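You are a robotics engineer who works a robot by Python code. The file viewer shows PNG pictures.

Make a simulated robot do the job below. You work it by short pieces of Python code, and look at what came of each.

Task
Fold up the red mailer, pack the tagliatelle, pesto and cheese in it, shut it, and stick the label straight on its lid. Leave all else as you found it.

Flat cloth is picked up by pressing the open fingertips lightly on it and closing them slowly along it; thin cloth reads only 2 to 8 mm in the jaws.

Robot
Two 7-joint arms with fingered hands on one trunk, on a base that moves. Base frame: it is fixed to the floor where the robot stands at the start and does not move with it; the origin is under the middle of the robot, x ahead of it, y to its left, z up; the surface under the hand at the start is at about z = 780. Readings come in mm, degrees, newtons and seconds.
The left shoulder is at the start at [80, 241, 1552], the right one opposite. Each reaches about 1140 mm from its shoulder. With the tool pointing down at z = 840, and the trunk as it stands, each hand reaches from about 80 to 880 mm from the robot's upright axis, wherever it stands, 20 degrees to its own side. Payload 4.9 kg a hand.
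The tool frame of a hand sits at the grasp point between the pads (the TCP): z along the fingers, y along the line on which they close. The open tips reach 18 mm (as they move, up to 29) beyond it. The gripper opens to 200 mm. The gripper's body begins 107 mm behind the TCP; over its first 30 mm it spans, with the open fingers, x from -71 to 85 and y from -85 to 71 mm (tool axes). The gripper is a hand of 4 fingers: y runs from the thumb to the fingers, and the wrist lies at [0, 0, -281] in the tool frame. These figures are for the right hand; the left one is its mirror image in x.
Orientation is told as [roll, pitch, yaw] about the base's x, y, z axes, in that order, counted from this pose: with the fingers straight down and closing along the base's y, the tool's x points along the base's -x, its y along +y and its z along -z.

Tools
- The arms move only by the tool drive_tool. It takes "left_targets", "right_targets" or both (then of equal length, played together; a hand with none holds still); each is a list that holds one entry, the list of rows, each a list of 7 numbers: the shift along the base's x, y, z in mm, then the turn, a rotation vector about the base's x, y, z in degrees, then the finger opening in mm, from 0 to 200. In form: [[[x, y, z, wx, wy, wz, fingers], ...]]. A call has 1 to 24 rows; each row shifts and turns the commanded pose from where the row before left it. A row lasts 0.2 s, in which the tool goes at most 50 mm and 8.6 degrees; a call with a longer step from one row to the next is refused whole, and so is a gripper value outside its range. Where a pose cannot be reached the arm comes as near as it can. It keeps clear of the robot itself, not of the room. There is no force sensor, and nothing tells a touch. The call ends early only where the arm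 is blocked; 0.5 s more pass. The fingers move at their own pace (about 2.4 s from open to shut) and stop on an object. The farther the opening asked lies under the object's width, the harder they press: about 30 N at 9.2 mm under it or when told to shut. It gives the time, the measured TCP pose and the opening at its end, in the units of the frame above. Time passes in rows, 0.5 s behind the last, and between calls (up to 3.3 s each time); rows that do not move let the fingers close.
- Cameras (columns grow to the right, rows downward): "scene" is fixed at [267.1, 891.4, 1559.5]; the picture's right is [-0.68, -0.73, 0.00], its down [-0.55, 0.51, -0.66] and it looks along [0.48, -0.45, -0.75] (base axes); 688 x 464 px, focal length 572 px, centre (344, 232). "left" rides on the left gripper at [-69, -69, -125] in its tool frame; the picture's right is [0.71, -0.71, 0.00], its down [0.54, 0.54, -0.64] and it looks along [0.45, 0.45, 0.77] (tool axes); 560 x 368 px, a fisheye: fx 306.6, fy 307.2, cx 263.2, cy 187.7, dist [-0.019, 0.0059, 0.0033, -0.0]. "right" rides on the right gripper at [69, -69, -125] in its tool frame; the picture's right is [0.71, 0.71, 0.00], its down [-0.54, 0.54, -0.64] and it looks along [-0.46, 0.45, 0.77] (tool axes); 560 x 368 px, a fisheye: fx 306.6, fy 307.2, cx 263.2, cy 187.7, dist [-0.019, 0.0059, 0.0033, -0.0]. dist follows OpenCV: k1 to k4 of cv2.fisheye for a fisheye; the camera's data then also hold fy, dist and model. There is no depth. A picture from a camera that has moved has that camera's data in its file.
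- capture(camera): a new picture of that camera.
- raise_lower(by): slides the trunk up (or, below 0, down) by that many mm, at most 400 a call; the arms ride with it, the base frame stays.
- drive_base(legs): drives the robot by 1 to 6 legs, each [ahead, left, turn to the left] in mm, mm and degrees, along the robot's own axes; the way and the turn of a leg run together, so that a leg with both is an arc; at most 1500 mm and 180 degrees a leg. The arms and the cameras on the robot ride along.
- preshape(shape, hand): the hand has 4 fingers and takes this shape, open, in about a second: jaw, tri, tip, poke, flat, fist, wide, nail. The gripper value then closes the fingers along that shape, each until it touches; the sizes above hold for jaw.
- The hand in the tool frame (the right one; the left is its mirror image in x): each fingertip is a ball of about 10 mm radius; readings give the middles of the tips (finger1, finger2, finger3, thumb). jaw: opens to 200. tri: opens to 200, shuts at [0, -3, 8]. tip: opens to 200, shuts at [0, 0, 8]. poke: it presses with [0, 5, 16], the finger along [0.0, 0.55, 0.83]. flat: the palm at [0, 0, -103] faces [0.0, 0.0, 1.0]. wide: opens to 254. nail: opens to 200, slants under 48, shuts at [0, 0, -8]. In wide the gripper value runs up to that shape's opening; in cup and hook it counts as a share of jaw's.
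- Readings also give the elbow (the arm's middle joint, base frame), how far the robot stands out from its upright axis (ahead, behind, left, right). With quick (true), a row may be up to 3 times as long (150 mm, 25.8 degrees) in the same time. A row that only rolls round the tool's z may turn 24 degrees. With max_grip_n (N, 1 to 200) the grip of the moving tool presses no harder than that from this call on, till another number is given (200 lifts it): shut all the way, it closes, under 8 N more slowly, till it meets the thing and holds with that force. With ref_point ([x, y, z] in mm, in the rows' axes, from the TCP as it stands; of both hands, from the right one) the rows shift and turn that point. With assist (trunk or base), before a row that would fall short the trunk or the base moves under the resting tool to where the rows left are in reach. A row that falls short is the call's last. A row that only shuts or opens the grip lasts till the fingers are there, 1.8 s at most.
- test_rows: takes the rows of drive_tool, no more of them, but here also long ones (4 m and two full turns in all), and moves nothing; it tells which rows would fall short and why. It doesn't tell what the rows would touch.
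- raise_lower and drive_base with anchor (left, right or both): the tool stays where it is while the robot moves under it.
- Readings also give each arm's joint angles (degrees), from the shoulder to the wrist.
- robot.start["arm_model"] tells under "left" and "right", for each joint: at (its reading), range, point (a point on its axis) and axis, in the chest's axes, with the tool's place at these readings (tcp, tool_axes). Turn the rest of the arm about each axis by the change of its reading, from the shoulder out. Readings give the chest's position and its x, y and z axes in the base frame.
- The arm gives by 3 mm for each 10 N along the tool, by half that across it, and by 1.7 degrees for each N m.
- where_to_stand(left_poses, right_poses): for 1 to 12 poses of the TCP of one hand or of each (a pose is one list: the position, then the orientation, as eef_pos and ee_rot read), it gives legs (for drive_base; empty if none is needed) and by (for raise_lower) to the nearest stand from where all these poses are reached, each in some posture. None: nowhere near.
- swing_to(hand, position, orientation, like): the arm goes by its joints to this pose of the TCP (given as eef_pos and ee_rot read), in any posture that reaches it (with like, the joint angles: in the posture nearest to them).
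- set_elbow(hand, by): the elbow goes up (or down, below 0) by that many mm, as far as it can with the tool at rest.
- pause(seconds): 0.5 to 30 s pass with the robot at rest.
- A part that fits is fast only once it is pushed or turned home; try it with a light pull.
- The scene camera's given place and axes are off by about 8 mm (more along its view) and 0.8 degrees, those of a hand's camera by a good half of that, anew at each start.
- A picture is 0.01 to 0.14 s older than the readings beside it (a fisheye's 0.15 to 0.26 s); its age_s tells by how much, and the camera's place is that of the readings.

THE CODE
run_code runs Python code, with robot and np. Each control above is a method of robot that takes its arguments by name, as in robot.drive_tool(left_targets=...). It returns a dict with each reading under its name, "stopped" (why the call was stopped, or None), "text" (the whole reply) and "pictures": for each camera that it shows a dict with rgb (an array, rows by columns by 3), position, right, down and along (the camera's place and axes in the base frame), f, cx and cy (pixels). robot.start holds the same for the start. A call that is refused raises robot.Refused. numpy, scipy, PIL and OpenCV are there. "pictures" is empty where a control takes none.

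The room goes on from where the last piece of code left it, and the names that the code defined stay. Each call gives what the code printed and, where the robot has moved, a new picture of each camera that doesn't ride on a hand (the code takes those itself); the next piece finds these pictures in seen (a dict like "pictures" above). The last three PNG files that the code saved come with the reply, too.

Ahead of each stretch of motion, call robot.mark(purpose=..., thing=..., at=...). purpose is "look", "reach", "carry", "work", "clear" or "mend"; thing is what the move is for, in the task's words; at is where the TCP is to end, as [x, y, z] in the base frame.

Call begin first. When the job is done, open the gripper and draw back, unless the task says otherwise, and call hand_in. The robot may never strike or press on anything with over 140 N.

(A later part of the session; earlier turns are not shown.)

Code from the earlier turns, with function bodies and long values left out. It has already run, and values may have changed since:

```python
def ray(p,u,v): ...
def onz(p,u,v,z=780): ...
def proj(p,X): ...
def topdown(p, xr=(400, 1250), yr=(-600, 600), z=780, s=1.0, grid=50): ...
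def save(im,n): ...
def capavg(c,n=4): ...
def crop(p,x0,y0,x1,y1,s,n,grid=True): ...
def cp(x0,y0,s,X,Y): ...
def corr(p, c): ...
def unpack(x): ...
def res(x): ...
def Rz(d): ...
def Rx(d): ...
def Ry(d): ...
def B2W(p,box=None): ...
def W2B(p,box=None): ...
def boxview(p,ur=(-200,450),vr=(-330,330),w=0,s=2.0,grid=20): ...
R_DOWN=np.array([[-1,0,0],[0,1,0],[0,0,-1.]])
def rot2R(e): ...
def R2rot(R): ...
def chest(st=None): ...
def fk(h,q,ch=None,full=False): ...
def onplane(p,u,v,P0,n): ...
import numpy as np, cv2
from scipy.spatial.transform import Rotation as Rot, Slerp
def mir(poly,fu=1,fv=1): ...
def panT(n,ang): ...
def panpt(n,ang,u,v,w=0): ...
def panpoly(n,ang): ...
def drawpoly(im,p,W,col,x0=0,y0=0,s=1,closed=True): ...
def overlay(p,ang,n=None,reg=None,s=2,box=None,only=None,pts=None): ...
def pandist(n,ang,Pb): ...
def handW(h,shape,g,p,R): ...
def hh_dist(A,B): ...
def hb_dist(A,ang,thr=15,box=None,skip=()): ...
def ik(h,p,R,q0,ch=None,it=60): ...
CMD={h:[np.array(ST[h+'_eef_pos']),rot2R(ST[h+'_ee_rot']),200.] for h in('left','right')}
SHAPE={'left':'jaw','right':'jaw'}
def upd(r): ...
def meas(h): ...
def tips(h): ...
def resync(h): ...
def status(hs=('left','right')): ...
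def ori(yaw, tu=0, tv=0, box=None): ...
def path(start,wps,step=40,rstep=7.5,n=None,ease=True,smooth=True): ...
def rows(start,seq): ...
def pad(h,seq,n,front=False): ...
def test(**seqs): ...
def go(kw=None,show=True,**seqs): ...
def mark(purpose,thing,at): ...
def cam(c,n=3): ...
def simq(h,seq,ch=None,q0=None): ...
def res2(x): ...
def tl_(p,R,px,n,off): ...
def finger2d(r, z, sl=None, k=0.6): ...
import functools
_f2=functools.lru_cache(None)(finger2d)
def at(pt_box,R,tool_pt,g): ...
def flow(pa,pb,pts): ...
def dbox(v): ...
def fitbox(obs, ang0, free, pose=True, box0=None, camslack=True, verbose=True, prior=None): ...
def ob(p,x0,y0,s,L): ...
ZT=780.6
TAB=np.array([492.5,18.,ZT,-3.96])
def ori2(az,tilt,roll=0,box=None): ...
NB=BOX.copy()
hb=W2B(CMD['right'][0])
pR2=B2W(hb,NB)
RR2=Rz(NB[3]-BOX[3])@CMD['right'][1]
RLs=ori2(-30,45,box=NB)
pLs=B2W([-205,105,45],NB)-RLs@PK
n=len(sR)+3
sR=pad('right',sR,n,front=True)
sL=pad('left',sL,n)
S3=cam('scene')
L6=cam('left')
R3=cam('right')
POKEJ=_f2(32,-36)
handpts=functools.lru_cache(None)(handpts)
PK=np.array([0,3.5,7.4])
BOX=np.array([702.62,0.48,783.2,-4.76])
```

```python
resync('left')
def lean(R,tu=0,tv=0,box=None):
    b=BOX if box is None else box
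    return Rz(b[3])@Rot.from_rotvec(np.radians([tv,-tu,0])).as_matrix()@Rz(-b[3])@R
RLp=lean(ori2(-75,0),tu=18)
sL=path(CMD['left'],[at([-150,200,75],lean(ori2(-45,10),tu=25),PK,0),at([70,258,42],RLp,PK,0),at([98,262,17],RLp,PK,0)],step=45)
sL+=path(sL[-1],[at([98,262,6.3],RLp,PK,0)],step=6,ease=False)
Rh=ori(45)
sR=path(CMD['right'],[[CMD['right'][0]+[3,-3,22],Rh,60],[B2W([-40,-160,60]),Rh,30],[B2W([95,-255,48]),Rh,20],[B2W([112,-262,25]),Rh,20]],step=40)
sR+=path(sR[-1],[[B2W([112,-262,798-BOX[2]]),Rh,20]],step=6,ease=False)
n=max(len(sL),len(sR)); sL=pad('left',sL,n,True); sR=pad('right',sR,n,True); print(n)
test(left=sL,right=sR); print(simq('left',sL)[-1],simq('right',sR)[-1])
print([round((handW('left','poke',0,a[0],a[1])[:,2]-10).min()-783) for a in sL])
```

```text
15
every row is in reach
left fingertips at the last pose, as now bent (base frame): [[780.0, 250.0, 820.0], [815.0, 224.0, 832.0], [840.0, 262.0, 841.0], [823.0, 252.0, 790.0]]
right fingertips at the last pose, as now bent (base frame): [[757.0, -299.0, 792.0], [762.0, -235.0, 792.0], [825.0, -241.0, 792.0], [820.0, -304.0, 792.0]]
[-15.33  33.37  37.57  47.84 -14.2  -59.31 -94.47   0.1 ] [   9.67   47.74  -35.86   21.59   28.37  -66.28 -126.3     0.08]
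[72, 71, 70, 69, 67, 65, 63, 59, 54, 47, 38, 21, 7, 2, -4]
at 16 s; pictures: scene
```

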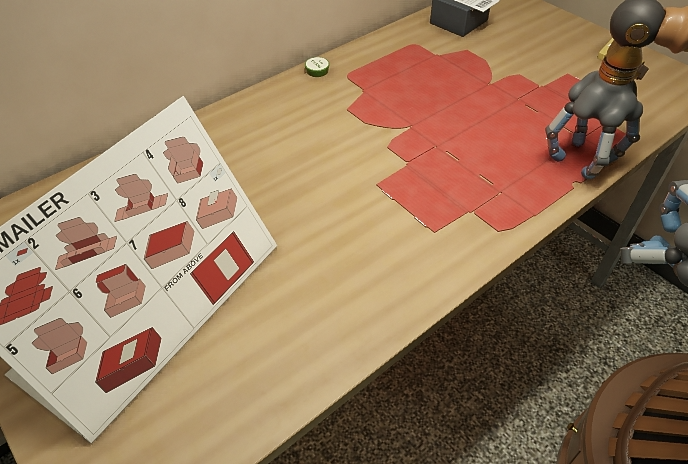

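```python
mark('reach','red mailer: rear edges of the side flaps',sR[-1][0])
go(left=sL,right=sR); print(W2B(tips('left')),W2B(tips('right')))
S4=cam('scene'); L7=cam('left'); R4=cam('right')
overlay(L7,{},'b.png',s=2.2,pts=tips('left')); overlay(R4,{},'c.png',s=2.2,pts=tips('right'))
```

```text
["left joints allow a turn about the tool's z of: [90.0, -300.0]", "right joints allow a turn about the tool's z of: [310.0, -50.0]"]
t 19.4 stopped None base [-1.1, -3.8, -0.0] chest [5.5, -0.4, 1551.8]
left p [820.9 257.3 799. ] box [ 96.6 265.7  15.8] err [1.7 0.2 2.7] rerr [ 0.   0.4 -0.1] g 0.0 
   q [-14.3, 31.3, 32.9, 51.4, -11.1, -61.8, -93.1] elbow [341.8, 196.4, 1186.9] 
   tips [[-34.6, 0.7, -39.0], [0.0, 34.9, -38.0], [34.6, -0.1, -38.9], [0.0, 2.0, 7.3]]
right p [ 793.5 -269.2  799.6] box [ 112.9 -261.2   16.4] err [1.  0.7 1.6] rerr [ 0.2  0.1 -0. ] g 19.7 
   q [13.3, 44.1, -37.5, 31.2, 26.8, -70.7, -124.0] elbow [410.6, -293.4, 1256.0] 
   tips [[20.3, 0.1, 7.2], [0.8, 20.2, 7.5], [-18.4, 0.1, 8.0], [0.4, -19.7, 8.3]]
[[ 53.05 256.23  42.91]
 [ 93.58 232.05  54.75]
 [116.64 274.75  62.98]
 [ 99.26 263.81   9.  ]] [[  98.49 -275.46    9.2 ]
 [  98.09 -247.46    8.97]
 [ 125.87 -248.12    8.4 ]
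 [ 126.56 -275.41    8.03]]
at 19 s; pictures: scene, b.png, c.png
```

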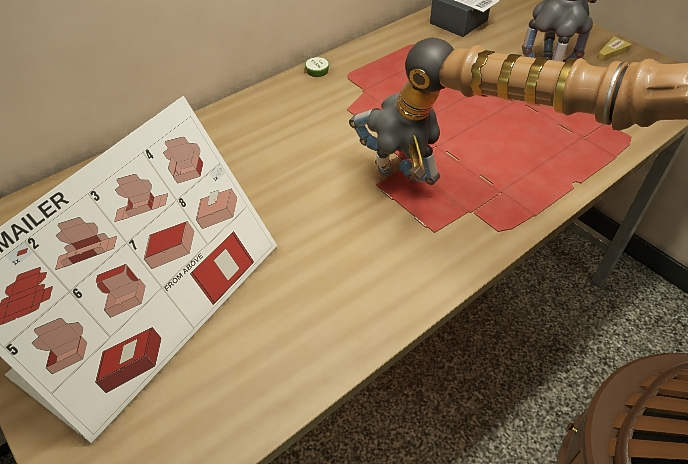

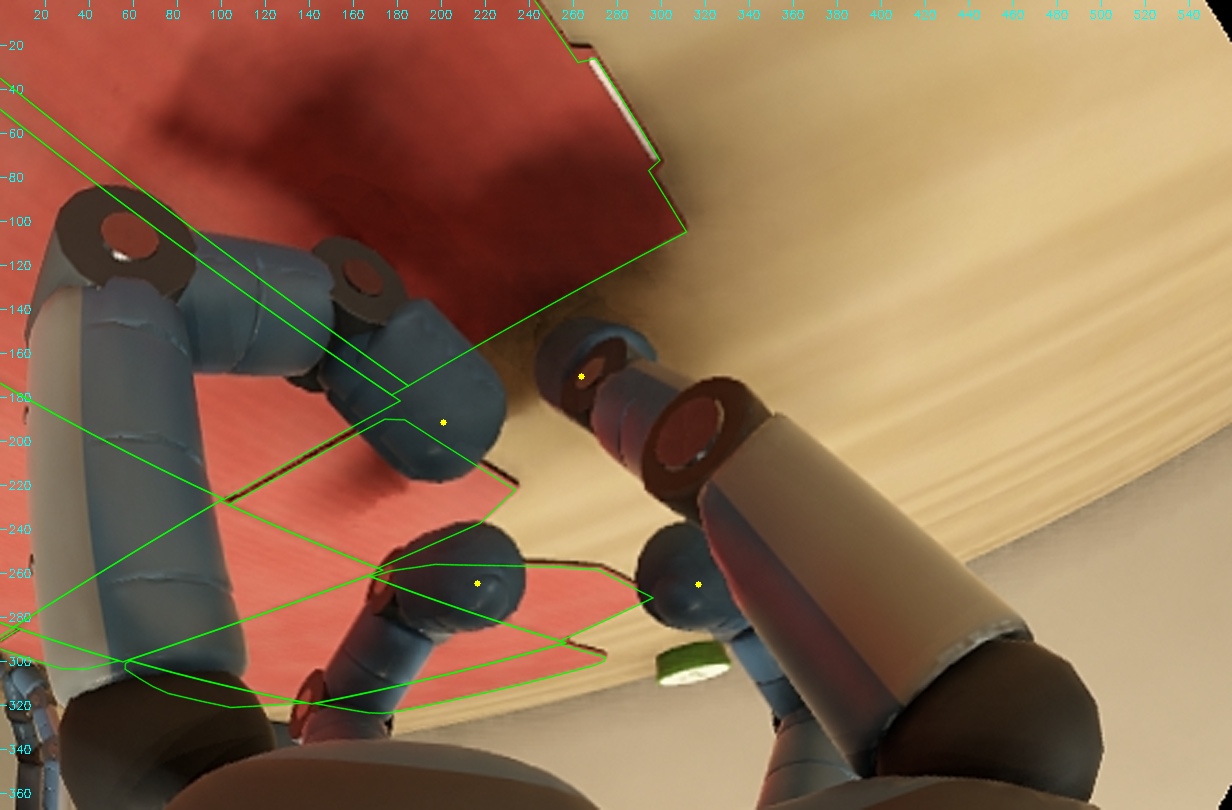

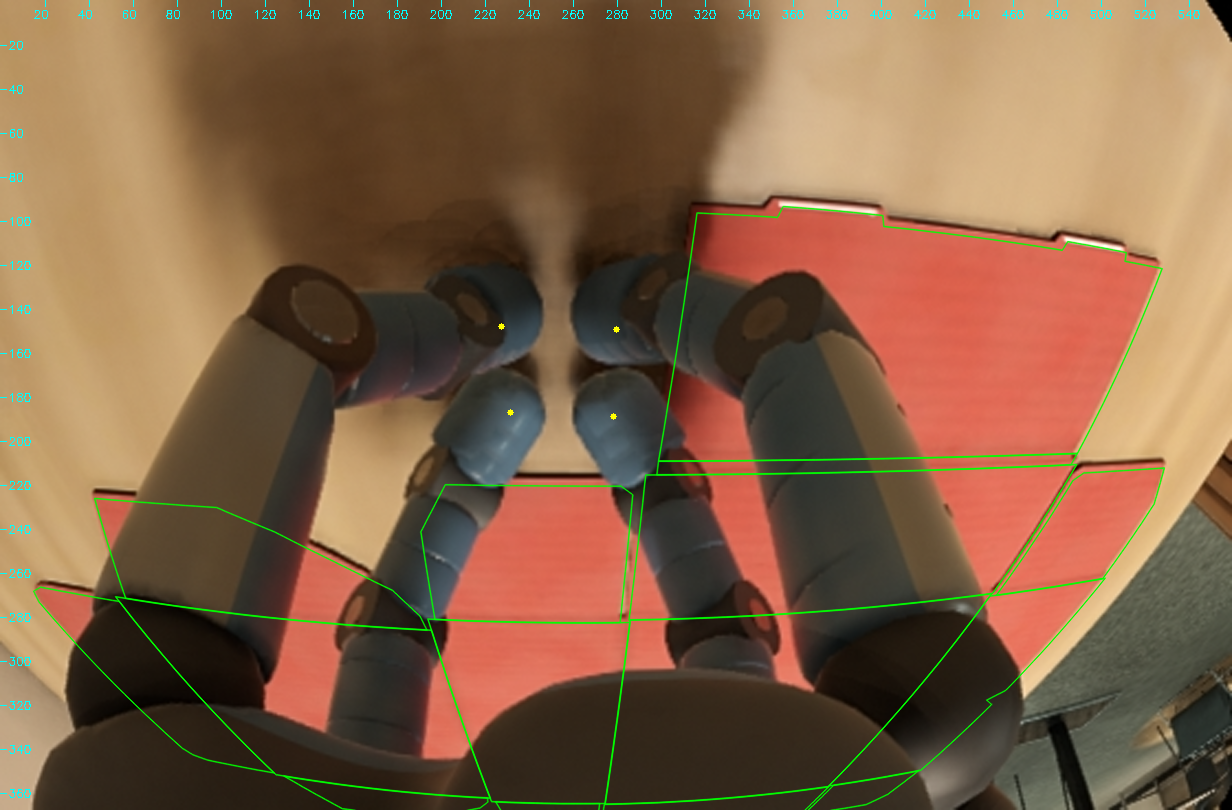

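```python
OLD=BOX.copy()
NB=BOX.copy(); NB[3]=TAB[3]
c0=(BOX[:3]-TAB[:3])@Rz(TAB[3]); NB[:2]=(TAB[:3]+Rz(TAB[3])@np.array([50,c0[1],0]))[:2]; print(c0,NB)
zL=CMD['left'][0][2]+1.0; zR=CMD['right'][0][2]
eL=B2W([88.0,262,0],NB)-RLp@PK; eL[2]=zL; eR=B2W([102.6,-262,0],NB); eR[2]=zR
RR2=Rz(NB[3]-BOX[3])@CMD['right'][1]
fL=path(CMD['left'],[[eL,RLp,0]],n=14,ease=False); fR=path(CMD['right'],[[eR,RR2,20]],n=14,ease=False)
for a in fL: a[0][2]=zL
mark('work','red mailer: slide it over the table edge',eR)
go(left=path(CMD['left'],[fL[2]],n=5,ease=False),right=path(CMD['right'],[fR[2]],n=5,ease=False))
S5=cam('scene',2); R5=cam('right',2); L8=cam('left',2)
b=BOX+(NB-BOX)*(3/14*170-9)/161
overlay(R5,{},'c.png',s=2,box=b);overlay(L8,{},'b.png',s=2,box=b)
```

```text
[210.83  -2.97   2.6 ] [542.18  11.59 783.2   -3.96]
["left joints allow a turn about the tool's z of: [90.0, -320.0]", "right joints allow a turn about the tool's z of: [310.0, -60.0]"]
t 20.9 stopped None base [-1.0, -3.8, -0.0] chest [6.1, -0.3, 1551.8]
left p [784.6 258.1 800.1] box [ 60.3 263.5  16.9] err [ 2.7 -1.9  2.8] rerr [ 0.1  0.2 -0.2] g 0.0 
   q [-19.1, 25.2, 35.6, 61.7, -8.8, -65.5, -93.5] elbow [296.2, 192.1, 1163.0] 
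   tips [[-34.6, 0.7, -39.0], [0.0, 34.9, -38.0], [34.6, -0.1, -38.9], [-0.1, -0.1, 6.5]]
right p [ 757.  -265.9  800.3] box [  76.3 -260.9   17.1] err [0.1 1.2 2.3] rerr [ 0.2  0.1 -0.2] g 19.9 
   q [20.0, 35.7, -39.6, 48.2, 22.5, -77.9, -121.2] elbow [357.3, -313.8, 1206.2] 
   tips [[18.2, 0.0, 8.3], [0.1, 18.8, 8.4], [-19.6, 1.0, 7.7], [0.4, -19.7, 8.3]]
at 21 s; pictures: scene, c.png, b.png
```

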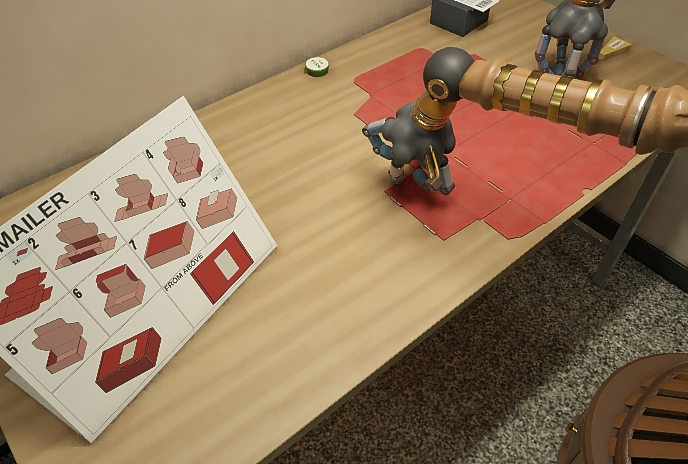

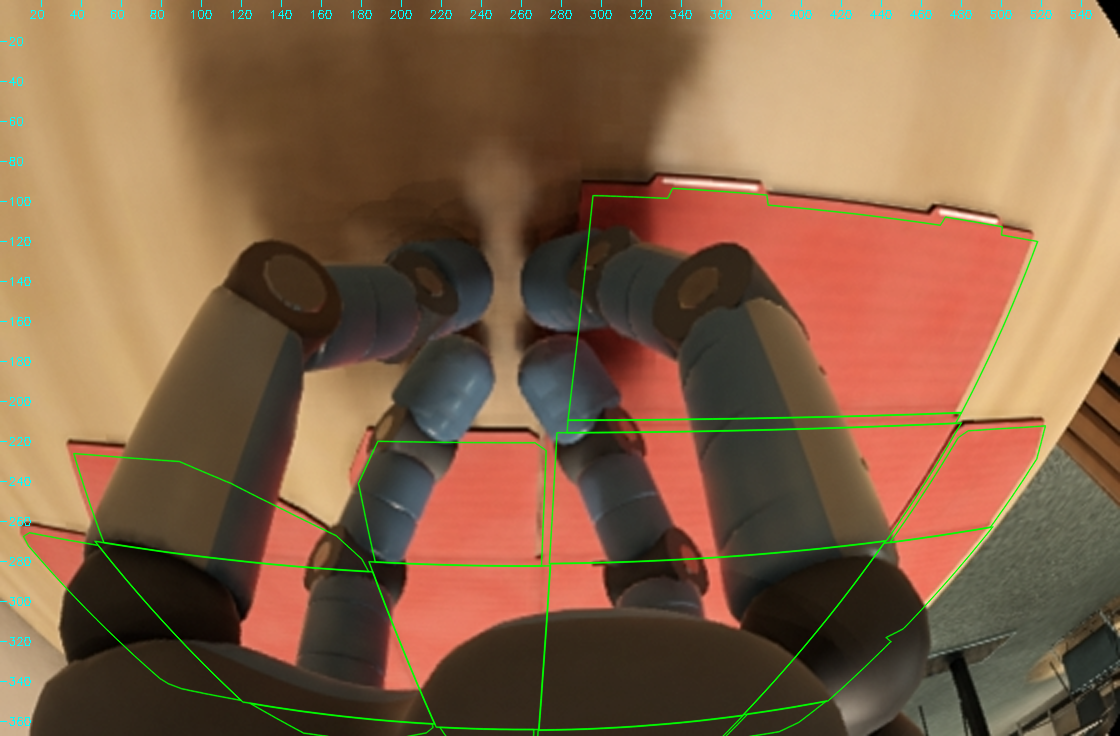

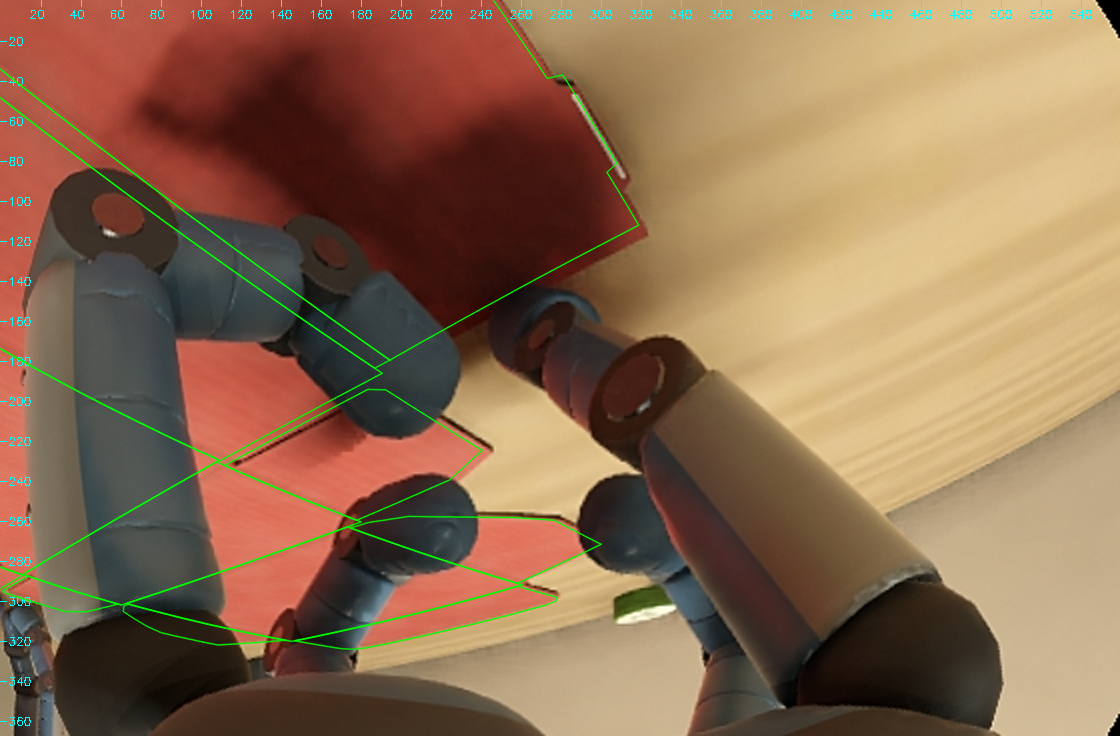

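```python
d=Rz(TAB[3])@np.array([-4,0,0])
go(left=path(CMD['left'],[[eL+d,RLp,0]],step=18,n=9),right=path(CMD['right'],[[eR+d,RR2,20]],step=18,n=9))
BOX=NB.copy()
S6=cam('scene',4); R6=cam('right',3); L9=cam('left',3)
overlay(R6,{},'c.png',s=2.4);overlay(L9,{},'b.png',s=2.4);overlay(S6,{},'a.png',(370,50,688,320),4.4)
```

```text
["left joints allow a turn about the tool's z of: [80.0, -260.0]", "right joints allow a turn about the tool's z of: [300.0, -50.0]"]
t 23.2 stopped None base [-1.0, -3.8, -0.0] chest [4.3, 0.3, 1551.6]
left p [644.3 267.4 799.3] box [-80.3 261.2  16.1] err [ 3.1 -3.4  2. ] rerr [ 0.1  0.2 -0.2] g 0.0 
   q [-27.2, 3.4, 33.4, 87.6, 1.7, -72.7, -86.7] elbow [144.9, 230.6, 1104.0] 
   tips [[-34.6, 0.7, -39.0], [0.0, 34.9, -38.0], [34.6, -0.1, -38.9], [0.3, -0.6, 7.9]]
right p [ 621.8 -256.3  801.4] box [ -59.2 -262.6   18.2] err [-0.6  0.3  3.4] rerr [0.1 0.2 0.1] g 19.9 
   q [35.2, 14.1, -42.8, 79.3, 9.6, -89.8, -124.5] elbow [210.6, -300.9, 1127.4] 
   tips [[18.2, 0.0, 8.3], [0.4, 21.1, 8.5], [-19.6, 1.0, 7.7], [0.4, -19.7, 8.3]]
at 23 s; pictures: scene, c.png, b.png, a.png
```

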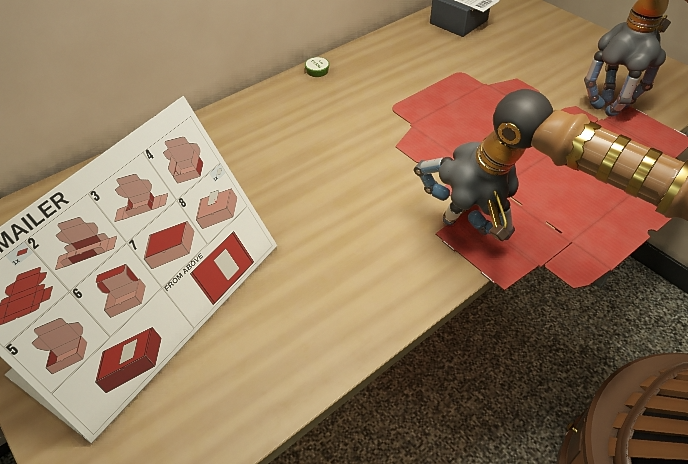

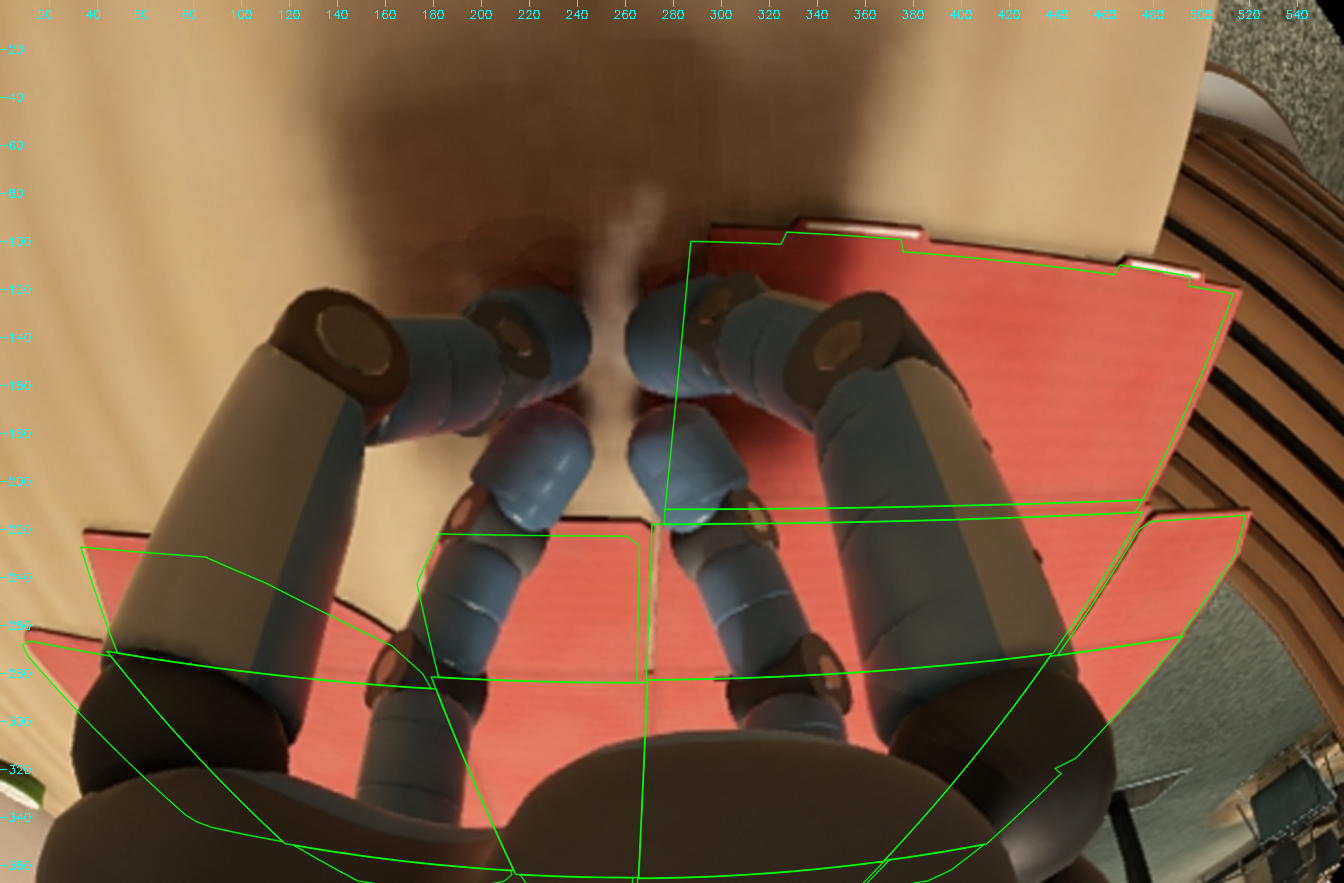

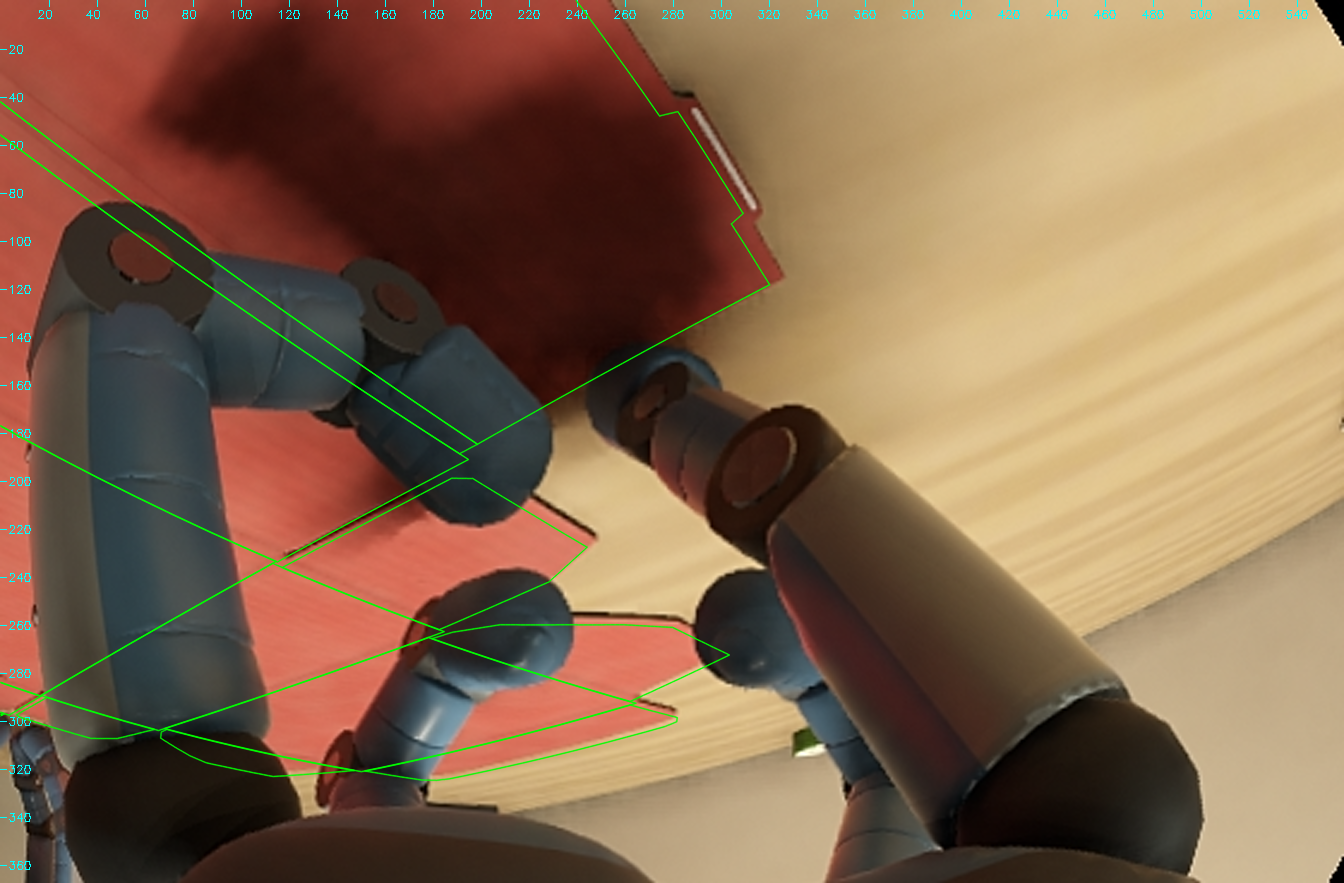

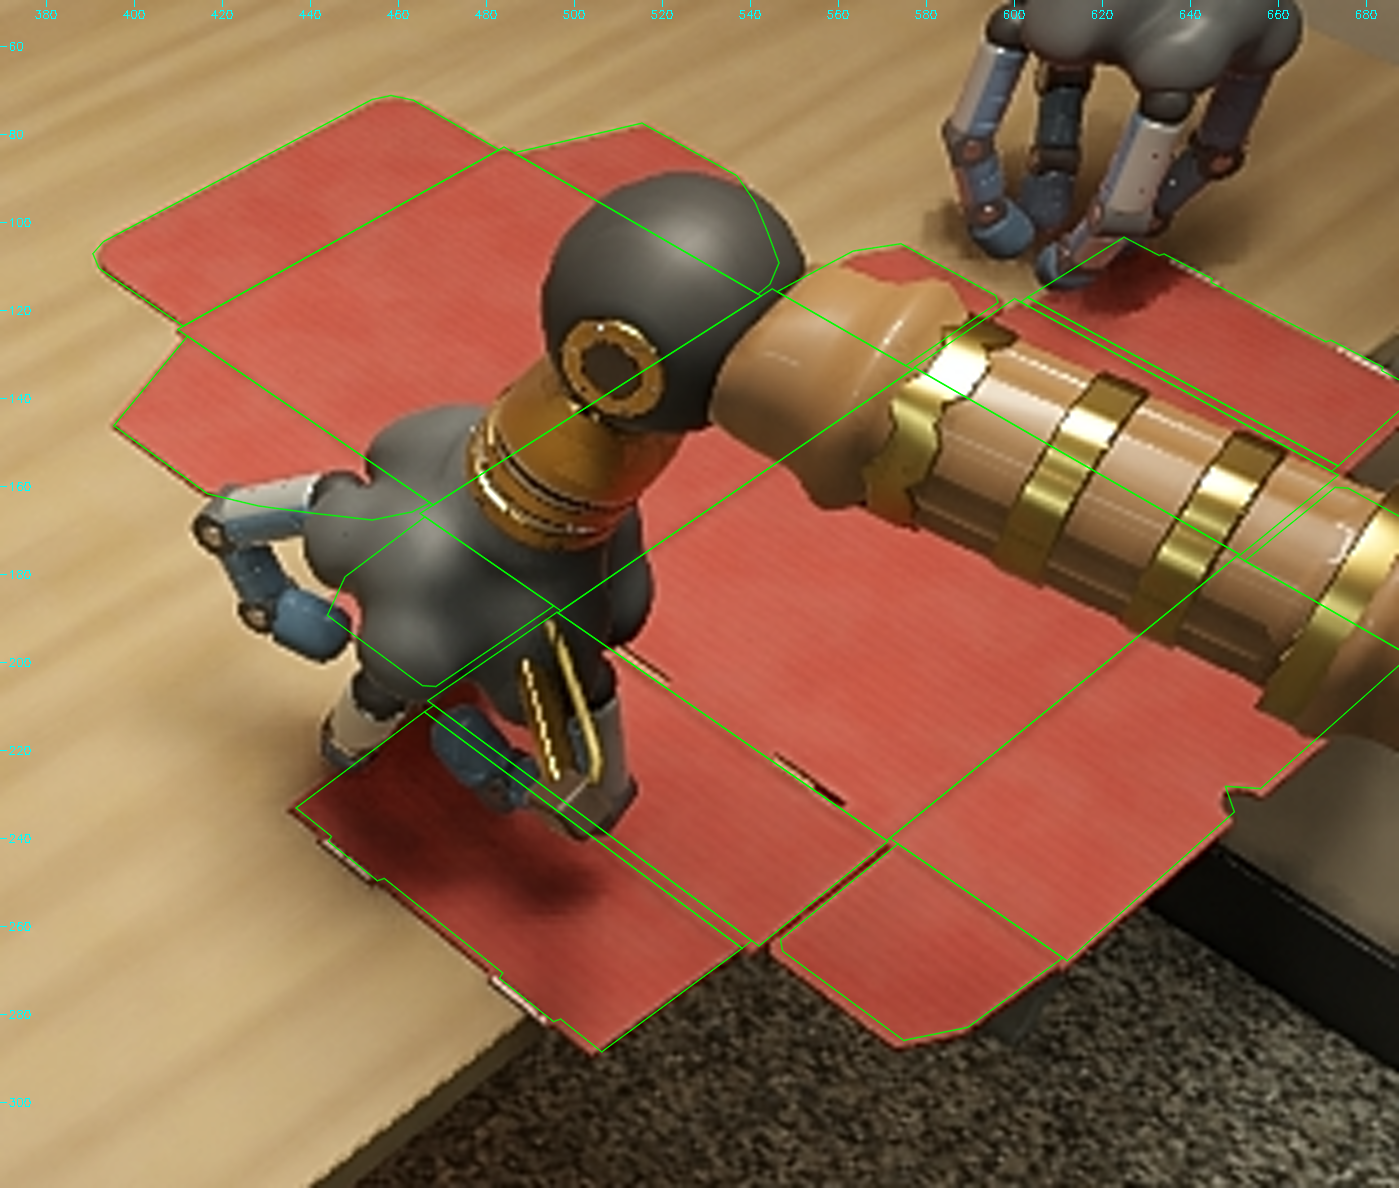

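```python
BOX=np.array([541.0,12.3,783.6,-3.85])
resync('left'); CMD['left'][2]=0
CMD['right'][0]=meas('right')[0]
def flp(th,u,v,w):  # point that rides with the floor turned up about the back crease
    return np.array([86,0,-1.5])+Ry(th)@(np.array([u,v,w])-[86,0,-1.5])
RLf=ori2(-12,48); VL=60
sL=path(CMD['left'],[[CMD['left'][0]+dbox([4,2,25]),lean(ori2(-70,3),tu=18),0],at([-90,215,70],lean(ori2(-45,20),tu=15),PK,0),at([-195,115,45],ori2(-20,42),PK,0),at([-200,VL+8,-8],RLf,PK,0),at([-178,VL,-22],RLf,PK,0),at([-151,VL,-19],RLf,PK,0)],step=42)
Rh=ori(45)
sR=path(CMD['right'],[[CMD['right'][0]+dbox([4,0,25]),Rh,25],[B2W([120,-140,60]),Rh,45],[B2W([127,-30,42]),Rh,50],[B2W([127,-20,24]),Rh,50]],step=36)
sR+=path(sR[-1],[[B2W([127,-20,12.5]),Rh,50]],step=5,ease=False)
n=max(len(sL),len(sR)); sL=pad('left',sL,n); sR=pad('right',sR,n); print(n)
test(left=sL,right=sR); print(simq('left',sL)[-1],simq('right',sR)[-1])
for a in sL: print(W2B(a[0]+a[1]@PK).round(0),hb_dist(handW('left','poke',0,a[0],a[1]),{},20))
# lifting arc: hand seen from the floor's frame
for th in (0,10,20,30,45,55):
    a=at(flp(th,-151,VL,-13),RLf,PK,0); A=handW('left','poke',0,a[0],a[1]); Pb=W2B(A[:,:3]); Pb=(Pb-[86,0,-1.5])@Ry(th)+[86,0,-1.5]
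    d=pandist('F',{},Pb)-A[:,3]; m=A[:,4]<30; m|=A[:,4]>=50
    print(th,d[~m].min().round(1),d[m].min().round(1),A[m][d[m].argmin(),4],simq('left',[a],q0=simq('left',sL)[-1][:7])[0])
```

```text
15
every row is in reach
left fingertips at the last pose, as now bent (base frame): [[348.0, 61.0, 791.0], [380.0, 88.0, 816.0], [366.0, 127.0, 791.0], [391.0, 84.0, 760.0]]
right fingertips at the last pose, as now bent (base frame): [[652.0, -29.0, 787.0], [652.0, -1.0, 786.0], [681.0, -3.0, 787.0], [678.0, -31.0, 787.0]]
[  8.8  -38.09 -14.71 100.36  11.81 -17.09 -26.68   0.  ] [  4.01  29.25 -44.87  59.23  20.45 -81.49 -97.35   0.04]
[ 92. 259.  23.] {'iL': (15.6, 37)}
[ 90. 259.  40.] {}
[ 67. 254.  50.] {}
[ 28. 246.  59.] {}
[-18. 236.  65.] {}
[-63. 224.  69.] {}
[-97. 212.  70.] {}
[-129.  193.   68.] {}
[-159.  168.   62.] {}
[-183.  140.   55.] {}
[-195.  114.   45.] {}
[-199.   88.   19.] {}
[-200.   67.  -10.] {}
[-166.   60.  -22.] {'F': (5.5, 21), 'eFL': (8.2, 21)}
[-151.   60.  -19.] {'F': (-5.7, 21), 'eFL': (-3.2, 21)}
0 -2.3 0.2 21.0 [  9.   -38.54 -14.77 101.45  11.59 -17.79 -26.68   0.04]
10 0.8 -1.9 21.0 [ 10.48 -41.27 -15.42 108.67  10.05 -22.7  -26.59   0.01]
20 1.0 -2.3 21.0 [ 12.33 -42.8  -16.61 115.04   8.44 -28.01 -26.39   0.06]
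30 1.0 -0.8 21.0 [ 14.37 -42.91 -18.39 120.39   6.52 -33.67 -25.7    0.01]
45 1.0 3.7 21.0 [ 18.09 -40.29 -22.31 126.09   3.46 -42.63 -24.14   0.15]
55 1.0 7.2 21.0 [ 20.79 -36.67 -25.72 127.99   1.42 -48.46 -22.38   0.  ]
at 23 s; pictures: scene
```

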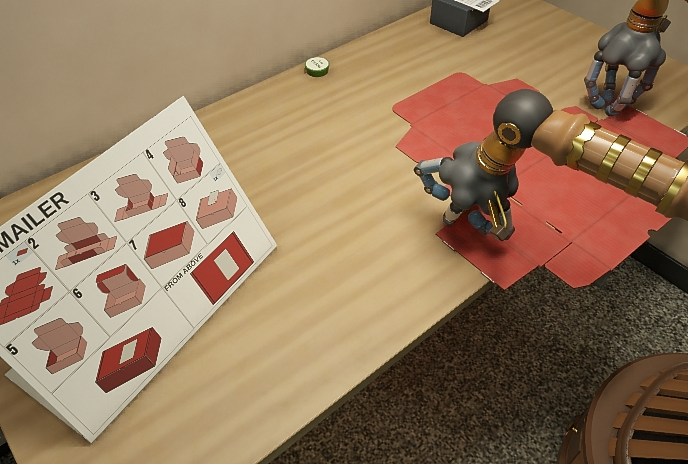

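```python
def clr(th,R,u,w):
    a=at(flp(th,u,VL,w),R,PK,0); A=handW('left','poke',0,a[0],a[1]); Pb=W2B(A[:,:3]); Pb=(Pb-[86,0,-1.5])@Ry(th)+[86,0,-1.5]
    d=np.minimum(pandist('F',{},Pb),pandist('eFL',{},Pb))-A[:,3]; m=(A[:,4]<30)|(A[:,4]>=50); return d[~m].min(),d[m].min()
for az,tl in [(0,30),(0,40),(0,50),(0,60),(-8,40),(-8,55)]:
    R=ori2(az,tl); o=[]
    for th in (0,10,20,30,45,55):
        for w in np.arange(-24,-10,.5):
            c=clr(th,R,-156,w)
            if c[0]<0: break
        o.append((w,round(c[1],1)))
    print(az,tl,[(float(a),float(b)) for a,b in o])
```

```text
0 30 [(-19.5, 5.8), (-16.0, 8.9), (-13.0, 11.3), (-12.0, 12.8), (-11.5, 15.5), (-12.0, 18.0)]
0 40 [(-16.0, 8.9), (-13.0, 11.3), (-11.5, 13.0), (-12.0, 14.5), (-11.5, 17.8), (-12.0, 20.7)]
0 50 [(-13.0, 11.3), (-12.0, 12.8), (-11.5, 14.5), (-12.0, 16.8), (-11.5, 20.4), (-12.0, 23.5)]
0 60 [(-11.5, 13.0), (-12.0, 14.5), (-11.5, 16.6), (-12.0, 19.3), (-11.5, 23.1), (-12.0, 26.3)]
-8 40 [(-16.0, 3.2), (-13.0, 5.3), (-11.5, 6.5), (-12.0, 7.4), (-11.5, 10.3), (-12.0, 12.9)]
-8 55 [(-12.5, 4.2), (-12.0, 5.4), (-11.5, 7.2), (-12.0, 9.5), (-11.5, 13.2), (-12.0, 16.3)]
at 23 s; pictures: none, as the robot has not moved
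```

```python
RLf=ori2(0,50); VL=65
sL=path(CMD['left'],[[CMD['left'][0]+dbox([4,2,25]),lean(ori2(-70,3),tu=18),0],at([-90,215,70],lean(ori2(-42,20),tu=15),PK,0),at([-192,115,45],ori2(-10,43),PK,0),at([-196,VL+6,-6],RLf,PK,0),at([-178,VL,-20],RLf,PK,0),at([-155,VL,-17],RLf,PK,0)],step=42)
n=max(len(sL),len(sR)); sL=pad('left',sL,n); sR=pad('right',sR,n); print(n)
r=test(left=sL,right=sR); print(simq('left',sL)[-1])
for a in sL[-6:]: print(W2B(a[0]+a[1]@PK).round(0),hb_dist(handW('left','poke',0,a[0],a[1]),{},20))
if 'every row is in reach' in r['text']:
    mark('reach','red mailer: under the front edge',sL[-1][0])
    go(left=sL,right=sR); print(W2B(tips('left')),W2B(tips('right')))
    S7=cam('scene',3); L10=cam('left',3); R7=cam('right',3)
    overlay(L10,{},'b.png',s=2,pts=tips('left'));overlay(S7,{},'a.png',(370,50,688,320),4);overlay(R7,{},'c.png',s=2)
```

```text
16
every row is in reach
left fingertips at the last pose, as now bent (base frame): [[349.0, 58.0, 792.0], [373.0, 90.0, 817.0], [353.0, 126.0, 792.0], [387.0, 89.0, 762.0]]
right fingertips at the last pose, as now bent (base frame): [[652.0, -29.0, 787.0], [652.0, -1.0, 786.0], [681.0, -3.0, 787.0], [678.0, -31.0, 787.0]]
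[ 23.7  -42.36 -21.01  98.43  -1.62  -9.49 -16.57   0.  ]
[-181.  140.   55.] {}
[-191.  119.   47.] {}
[-195.   95.   27.] {}
[-196.   72.   -4.] {'F': (17.2, 37)}
[-170.   65.  -20.] {'F': (7.9, 37)}
[-155.   65.  -17.] {'F': (3.3, 32), 'eFL': (11.4, 21)}
["left joints allow a turn about the tool's z of: [280.0, -20.0]", "right joints allow a turn about the tool's z of: [290.0, -90.0]"]
t 29.4 stopped None base [-1.0, -3.8, -0.0] chest [0.4, 0.7, 1551.7]
left p [381.4  88.1 765.2] box [-164.3   64.9  -18.4] err [-1.4  0.  -3.5] rerr [-0.2  0.1 -0.2] g 0.0 
   q [-9.2, -35.4, -15.6, 98.0, -57.5, -23.3, 60.1] elbow [-144.5, 262.9, 1163.9] 
   tips [[-34.6, 0.7, -39.0], [0.0, 34.9, -38.0], [34.6, -0.1, -38.9], [0.3, -0.6, 7.9]]
right p [666.8 -15.3 802.2] box [127.4 -19.1  18.6] err [0.4 0.9 6.1] rerr [-0.1  0.1 -0. ] g 50.6 
   q [4.6, 29.2, -45.7, 60.5, 20.6, -82.4, -96.7] elbow [326.9, -232.0, 1177.8] 
   tips [[34.7, 1.2, 7.4], [0.2, 33.4, 7.3], [-34.6, 0.2, 8.1], [-0.5, -33.5, 8.1]]
[[-193.8    30.48    7.38]
 [-170.92   65.11   32.77]
 [-194.06   99.68    6.46]
 [-158.67   65.18  -23.95]] [[101.95 -42.77  11.26]
 [103.62   4.4   11.3 ]
 [151.71   5.49  10.44]
 [151.38 -42.46  10.5 ]]
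at 29 s; pictures: scene, b.png, a.png, c.png
```

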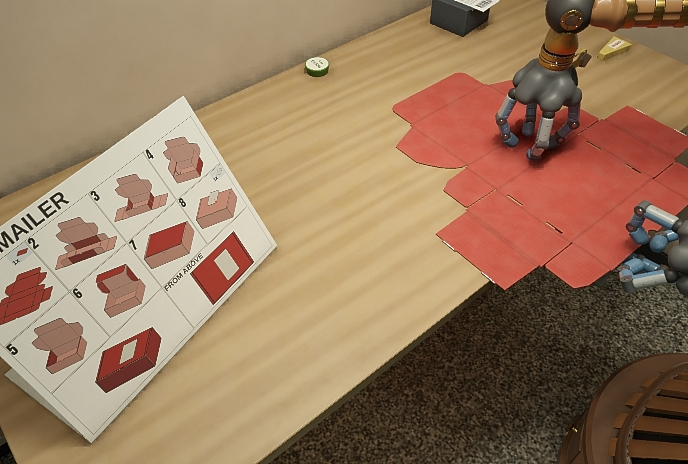

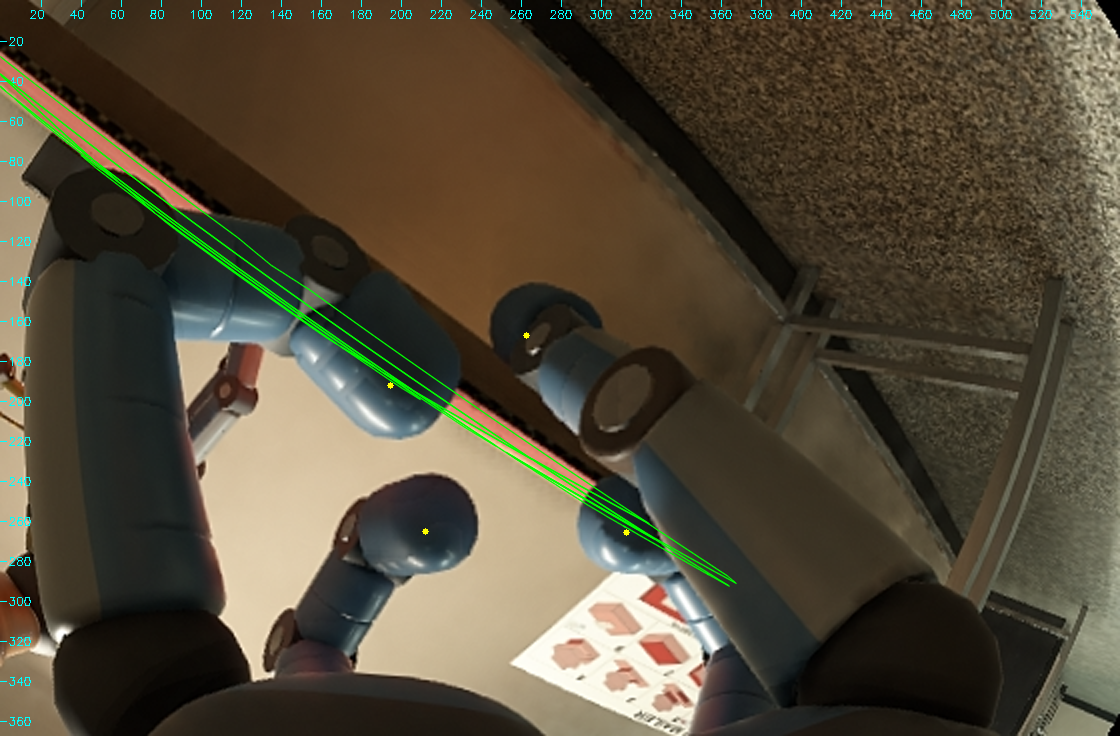

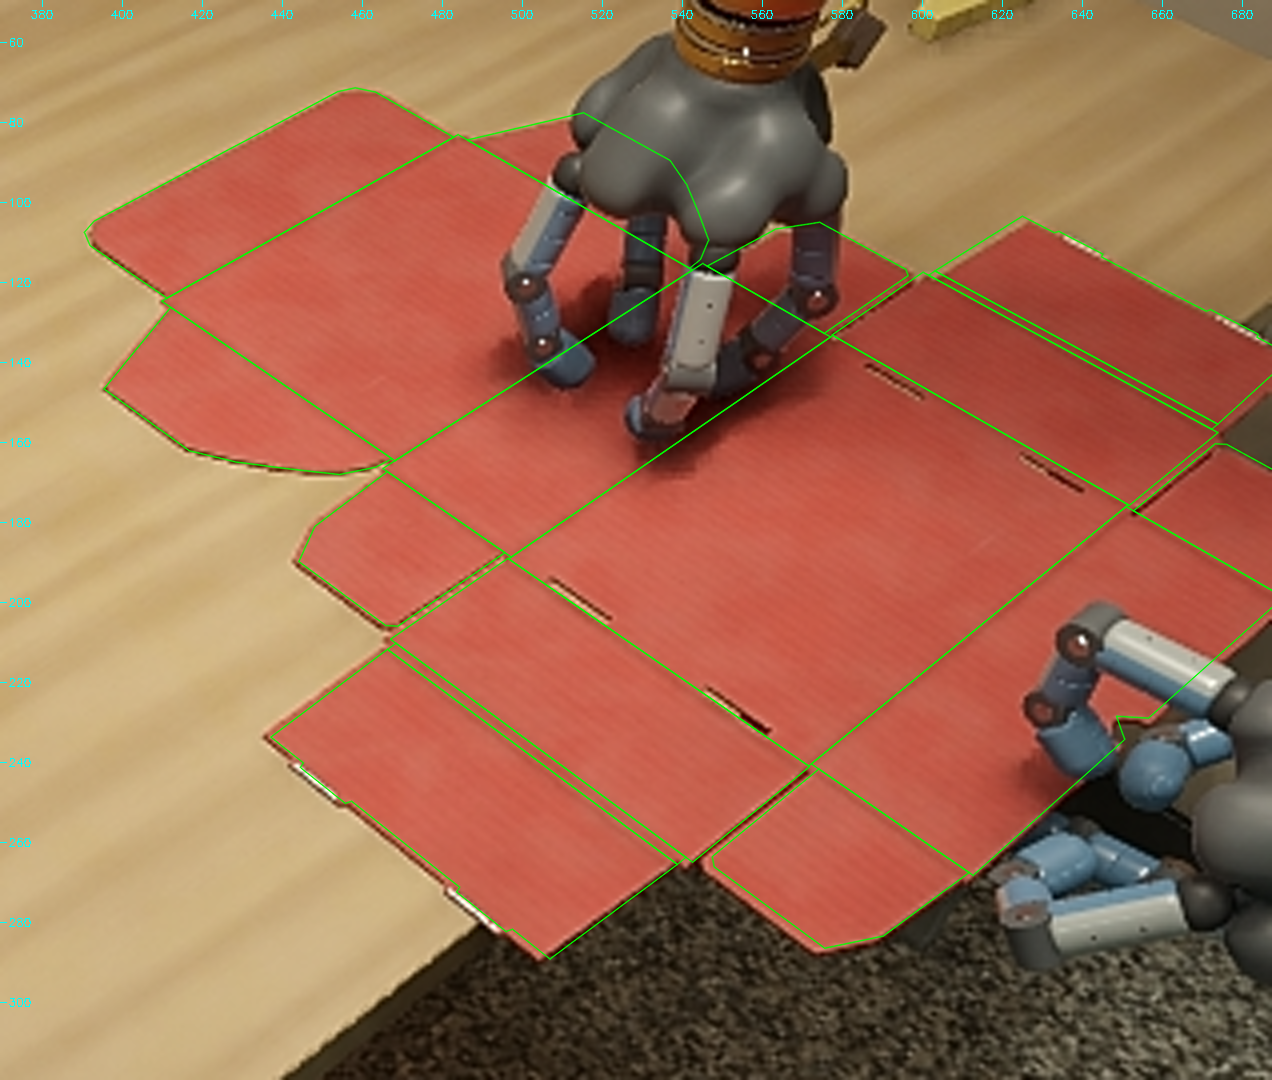

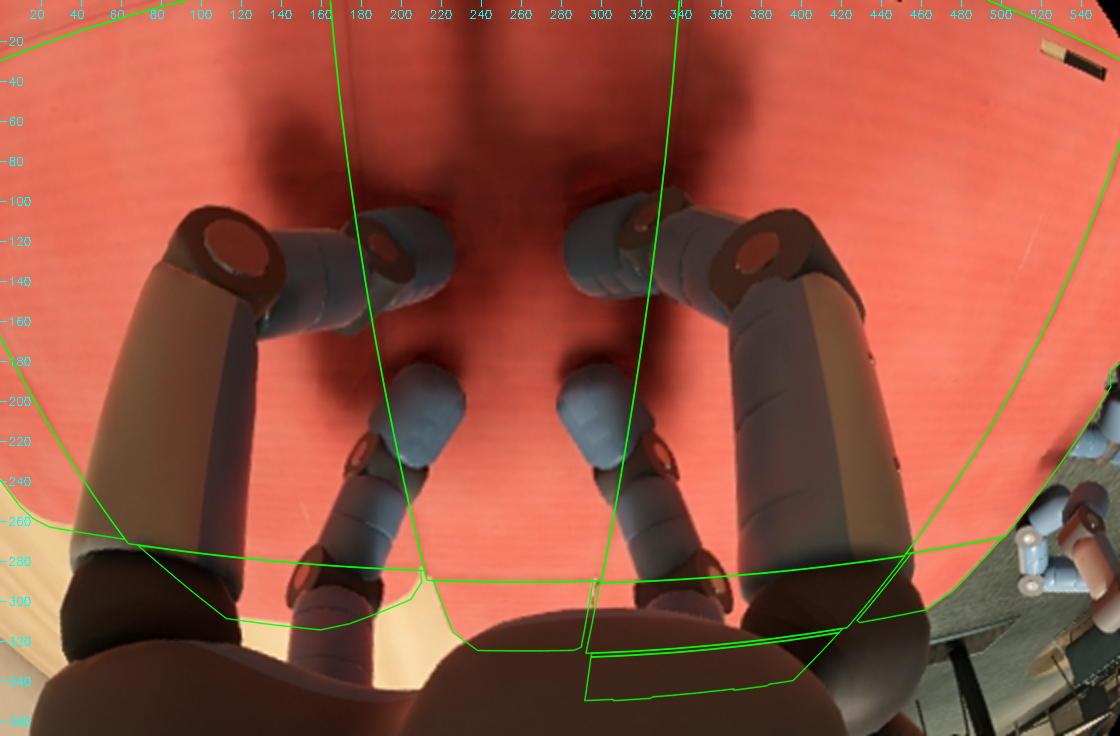

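```python
o=ob(S7,370,50,4,[('floor',(-88,130.7),808,773),('floor',(88,130.7),503,556),('floor',(-88,-130.7),1133,513),('floor',(88,-130.7),833,335),('iL',(80,303.6),266,737),('iL',(-80,303.6),545,958),('dL',(304.2,195.6),104,389),('floor',(45.4,126.5),580,600),('floor',(-45.4,126.5),738,711),('floor',(45.4,-126.5),894,381),('floor',(-45.4,-126.5),1052,474),('iR',(80,-303.6),1023,218)])
BOX,a=fitbox(o,{},[])
resync('left'); PK=np.array([0,0.5,7.6])
RLf=CMD['left'][1]
arc=[at(flp(th,-153.5,VL,-12),RLf,PK,0) for th in (0,4,10,17,24,31,38,45,51,56,58)]
s=path(CMD['left'],arc,step=22); print(len(s)); r=test(left=s)
mark('work','red mailer: back crease',s[-1][0])
go(left=s)
S8=cam('scene',3); L11=cam('left',3); R8=cam('right',3)
overlay(S8,None,'a.png',(370,20,688,320),4);overlay(L11,None,'b.png',s=2)
```

```text
box [539.81  14.25 783.6   -4.3 ] {} sd [0.36 0.47 0.1 ] rms 0.76 max 1.7
13
every row is in reach
left fingertips at the last pose, as now bent (base frame): [[456.0, 53.0, 1011.0], [481.0, 86.0, 1036.0], [461.0, 121.0, 1011.0], [494.0, 85.0, 981.0]]
["left joints allow a turn about the tool's z of: [250.0, -70.0]"]
t 32.7 stopped None base [-1.0, -3.8, -0.0] chest [1.1, 1.0, 1552.2]
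left p [486.9  85.5 987.2] box [-58.1  67.1 203.6] err [-2.   2.3  3. ] rerr [0.2 0.1 0.1] g 0.0 
   q [-23.4, -28.7, -7.8, 128.1, -27.5, -55.2, 31.5] elbow [-86.9, 309.1, 1140.6] 
   tips [[-34.6, 0.7, -39.0], [0.0, 34.9, -38.0], [34.6, -0.1, -38.9], [0.0, 1.2, 7.4]]
right p [668.7 -15.3 802.6] box [130.7 -19.8  19. ] err [2.3 0.9 6.5] rerr [ 0.1  0.3 -0.3] g 50.6 
   q [4.6, 29.4, -45.6, 60.5, 20.9, -82.7, -96.8] elbow [328.1, -232.7, 1177.6] 
   tips [[35.3, -0.4, 8.7], [-1.5, 34.7, 7.3], [-34.5, -0.7, 7.5], [-0.2, -35.7, 7.8]]
at 33 s; pictures: scene, a.png, b.png
```

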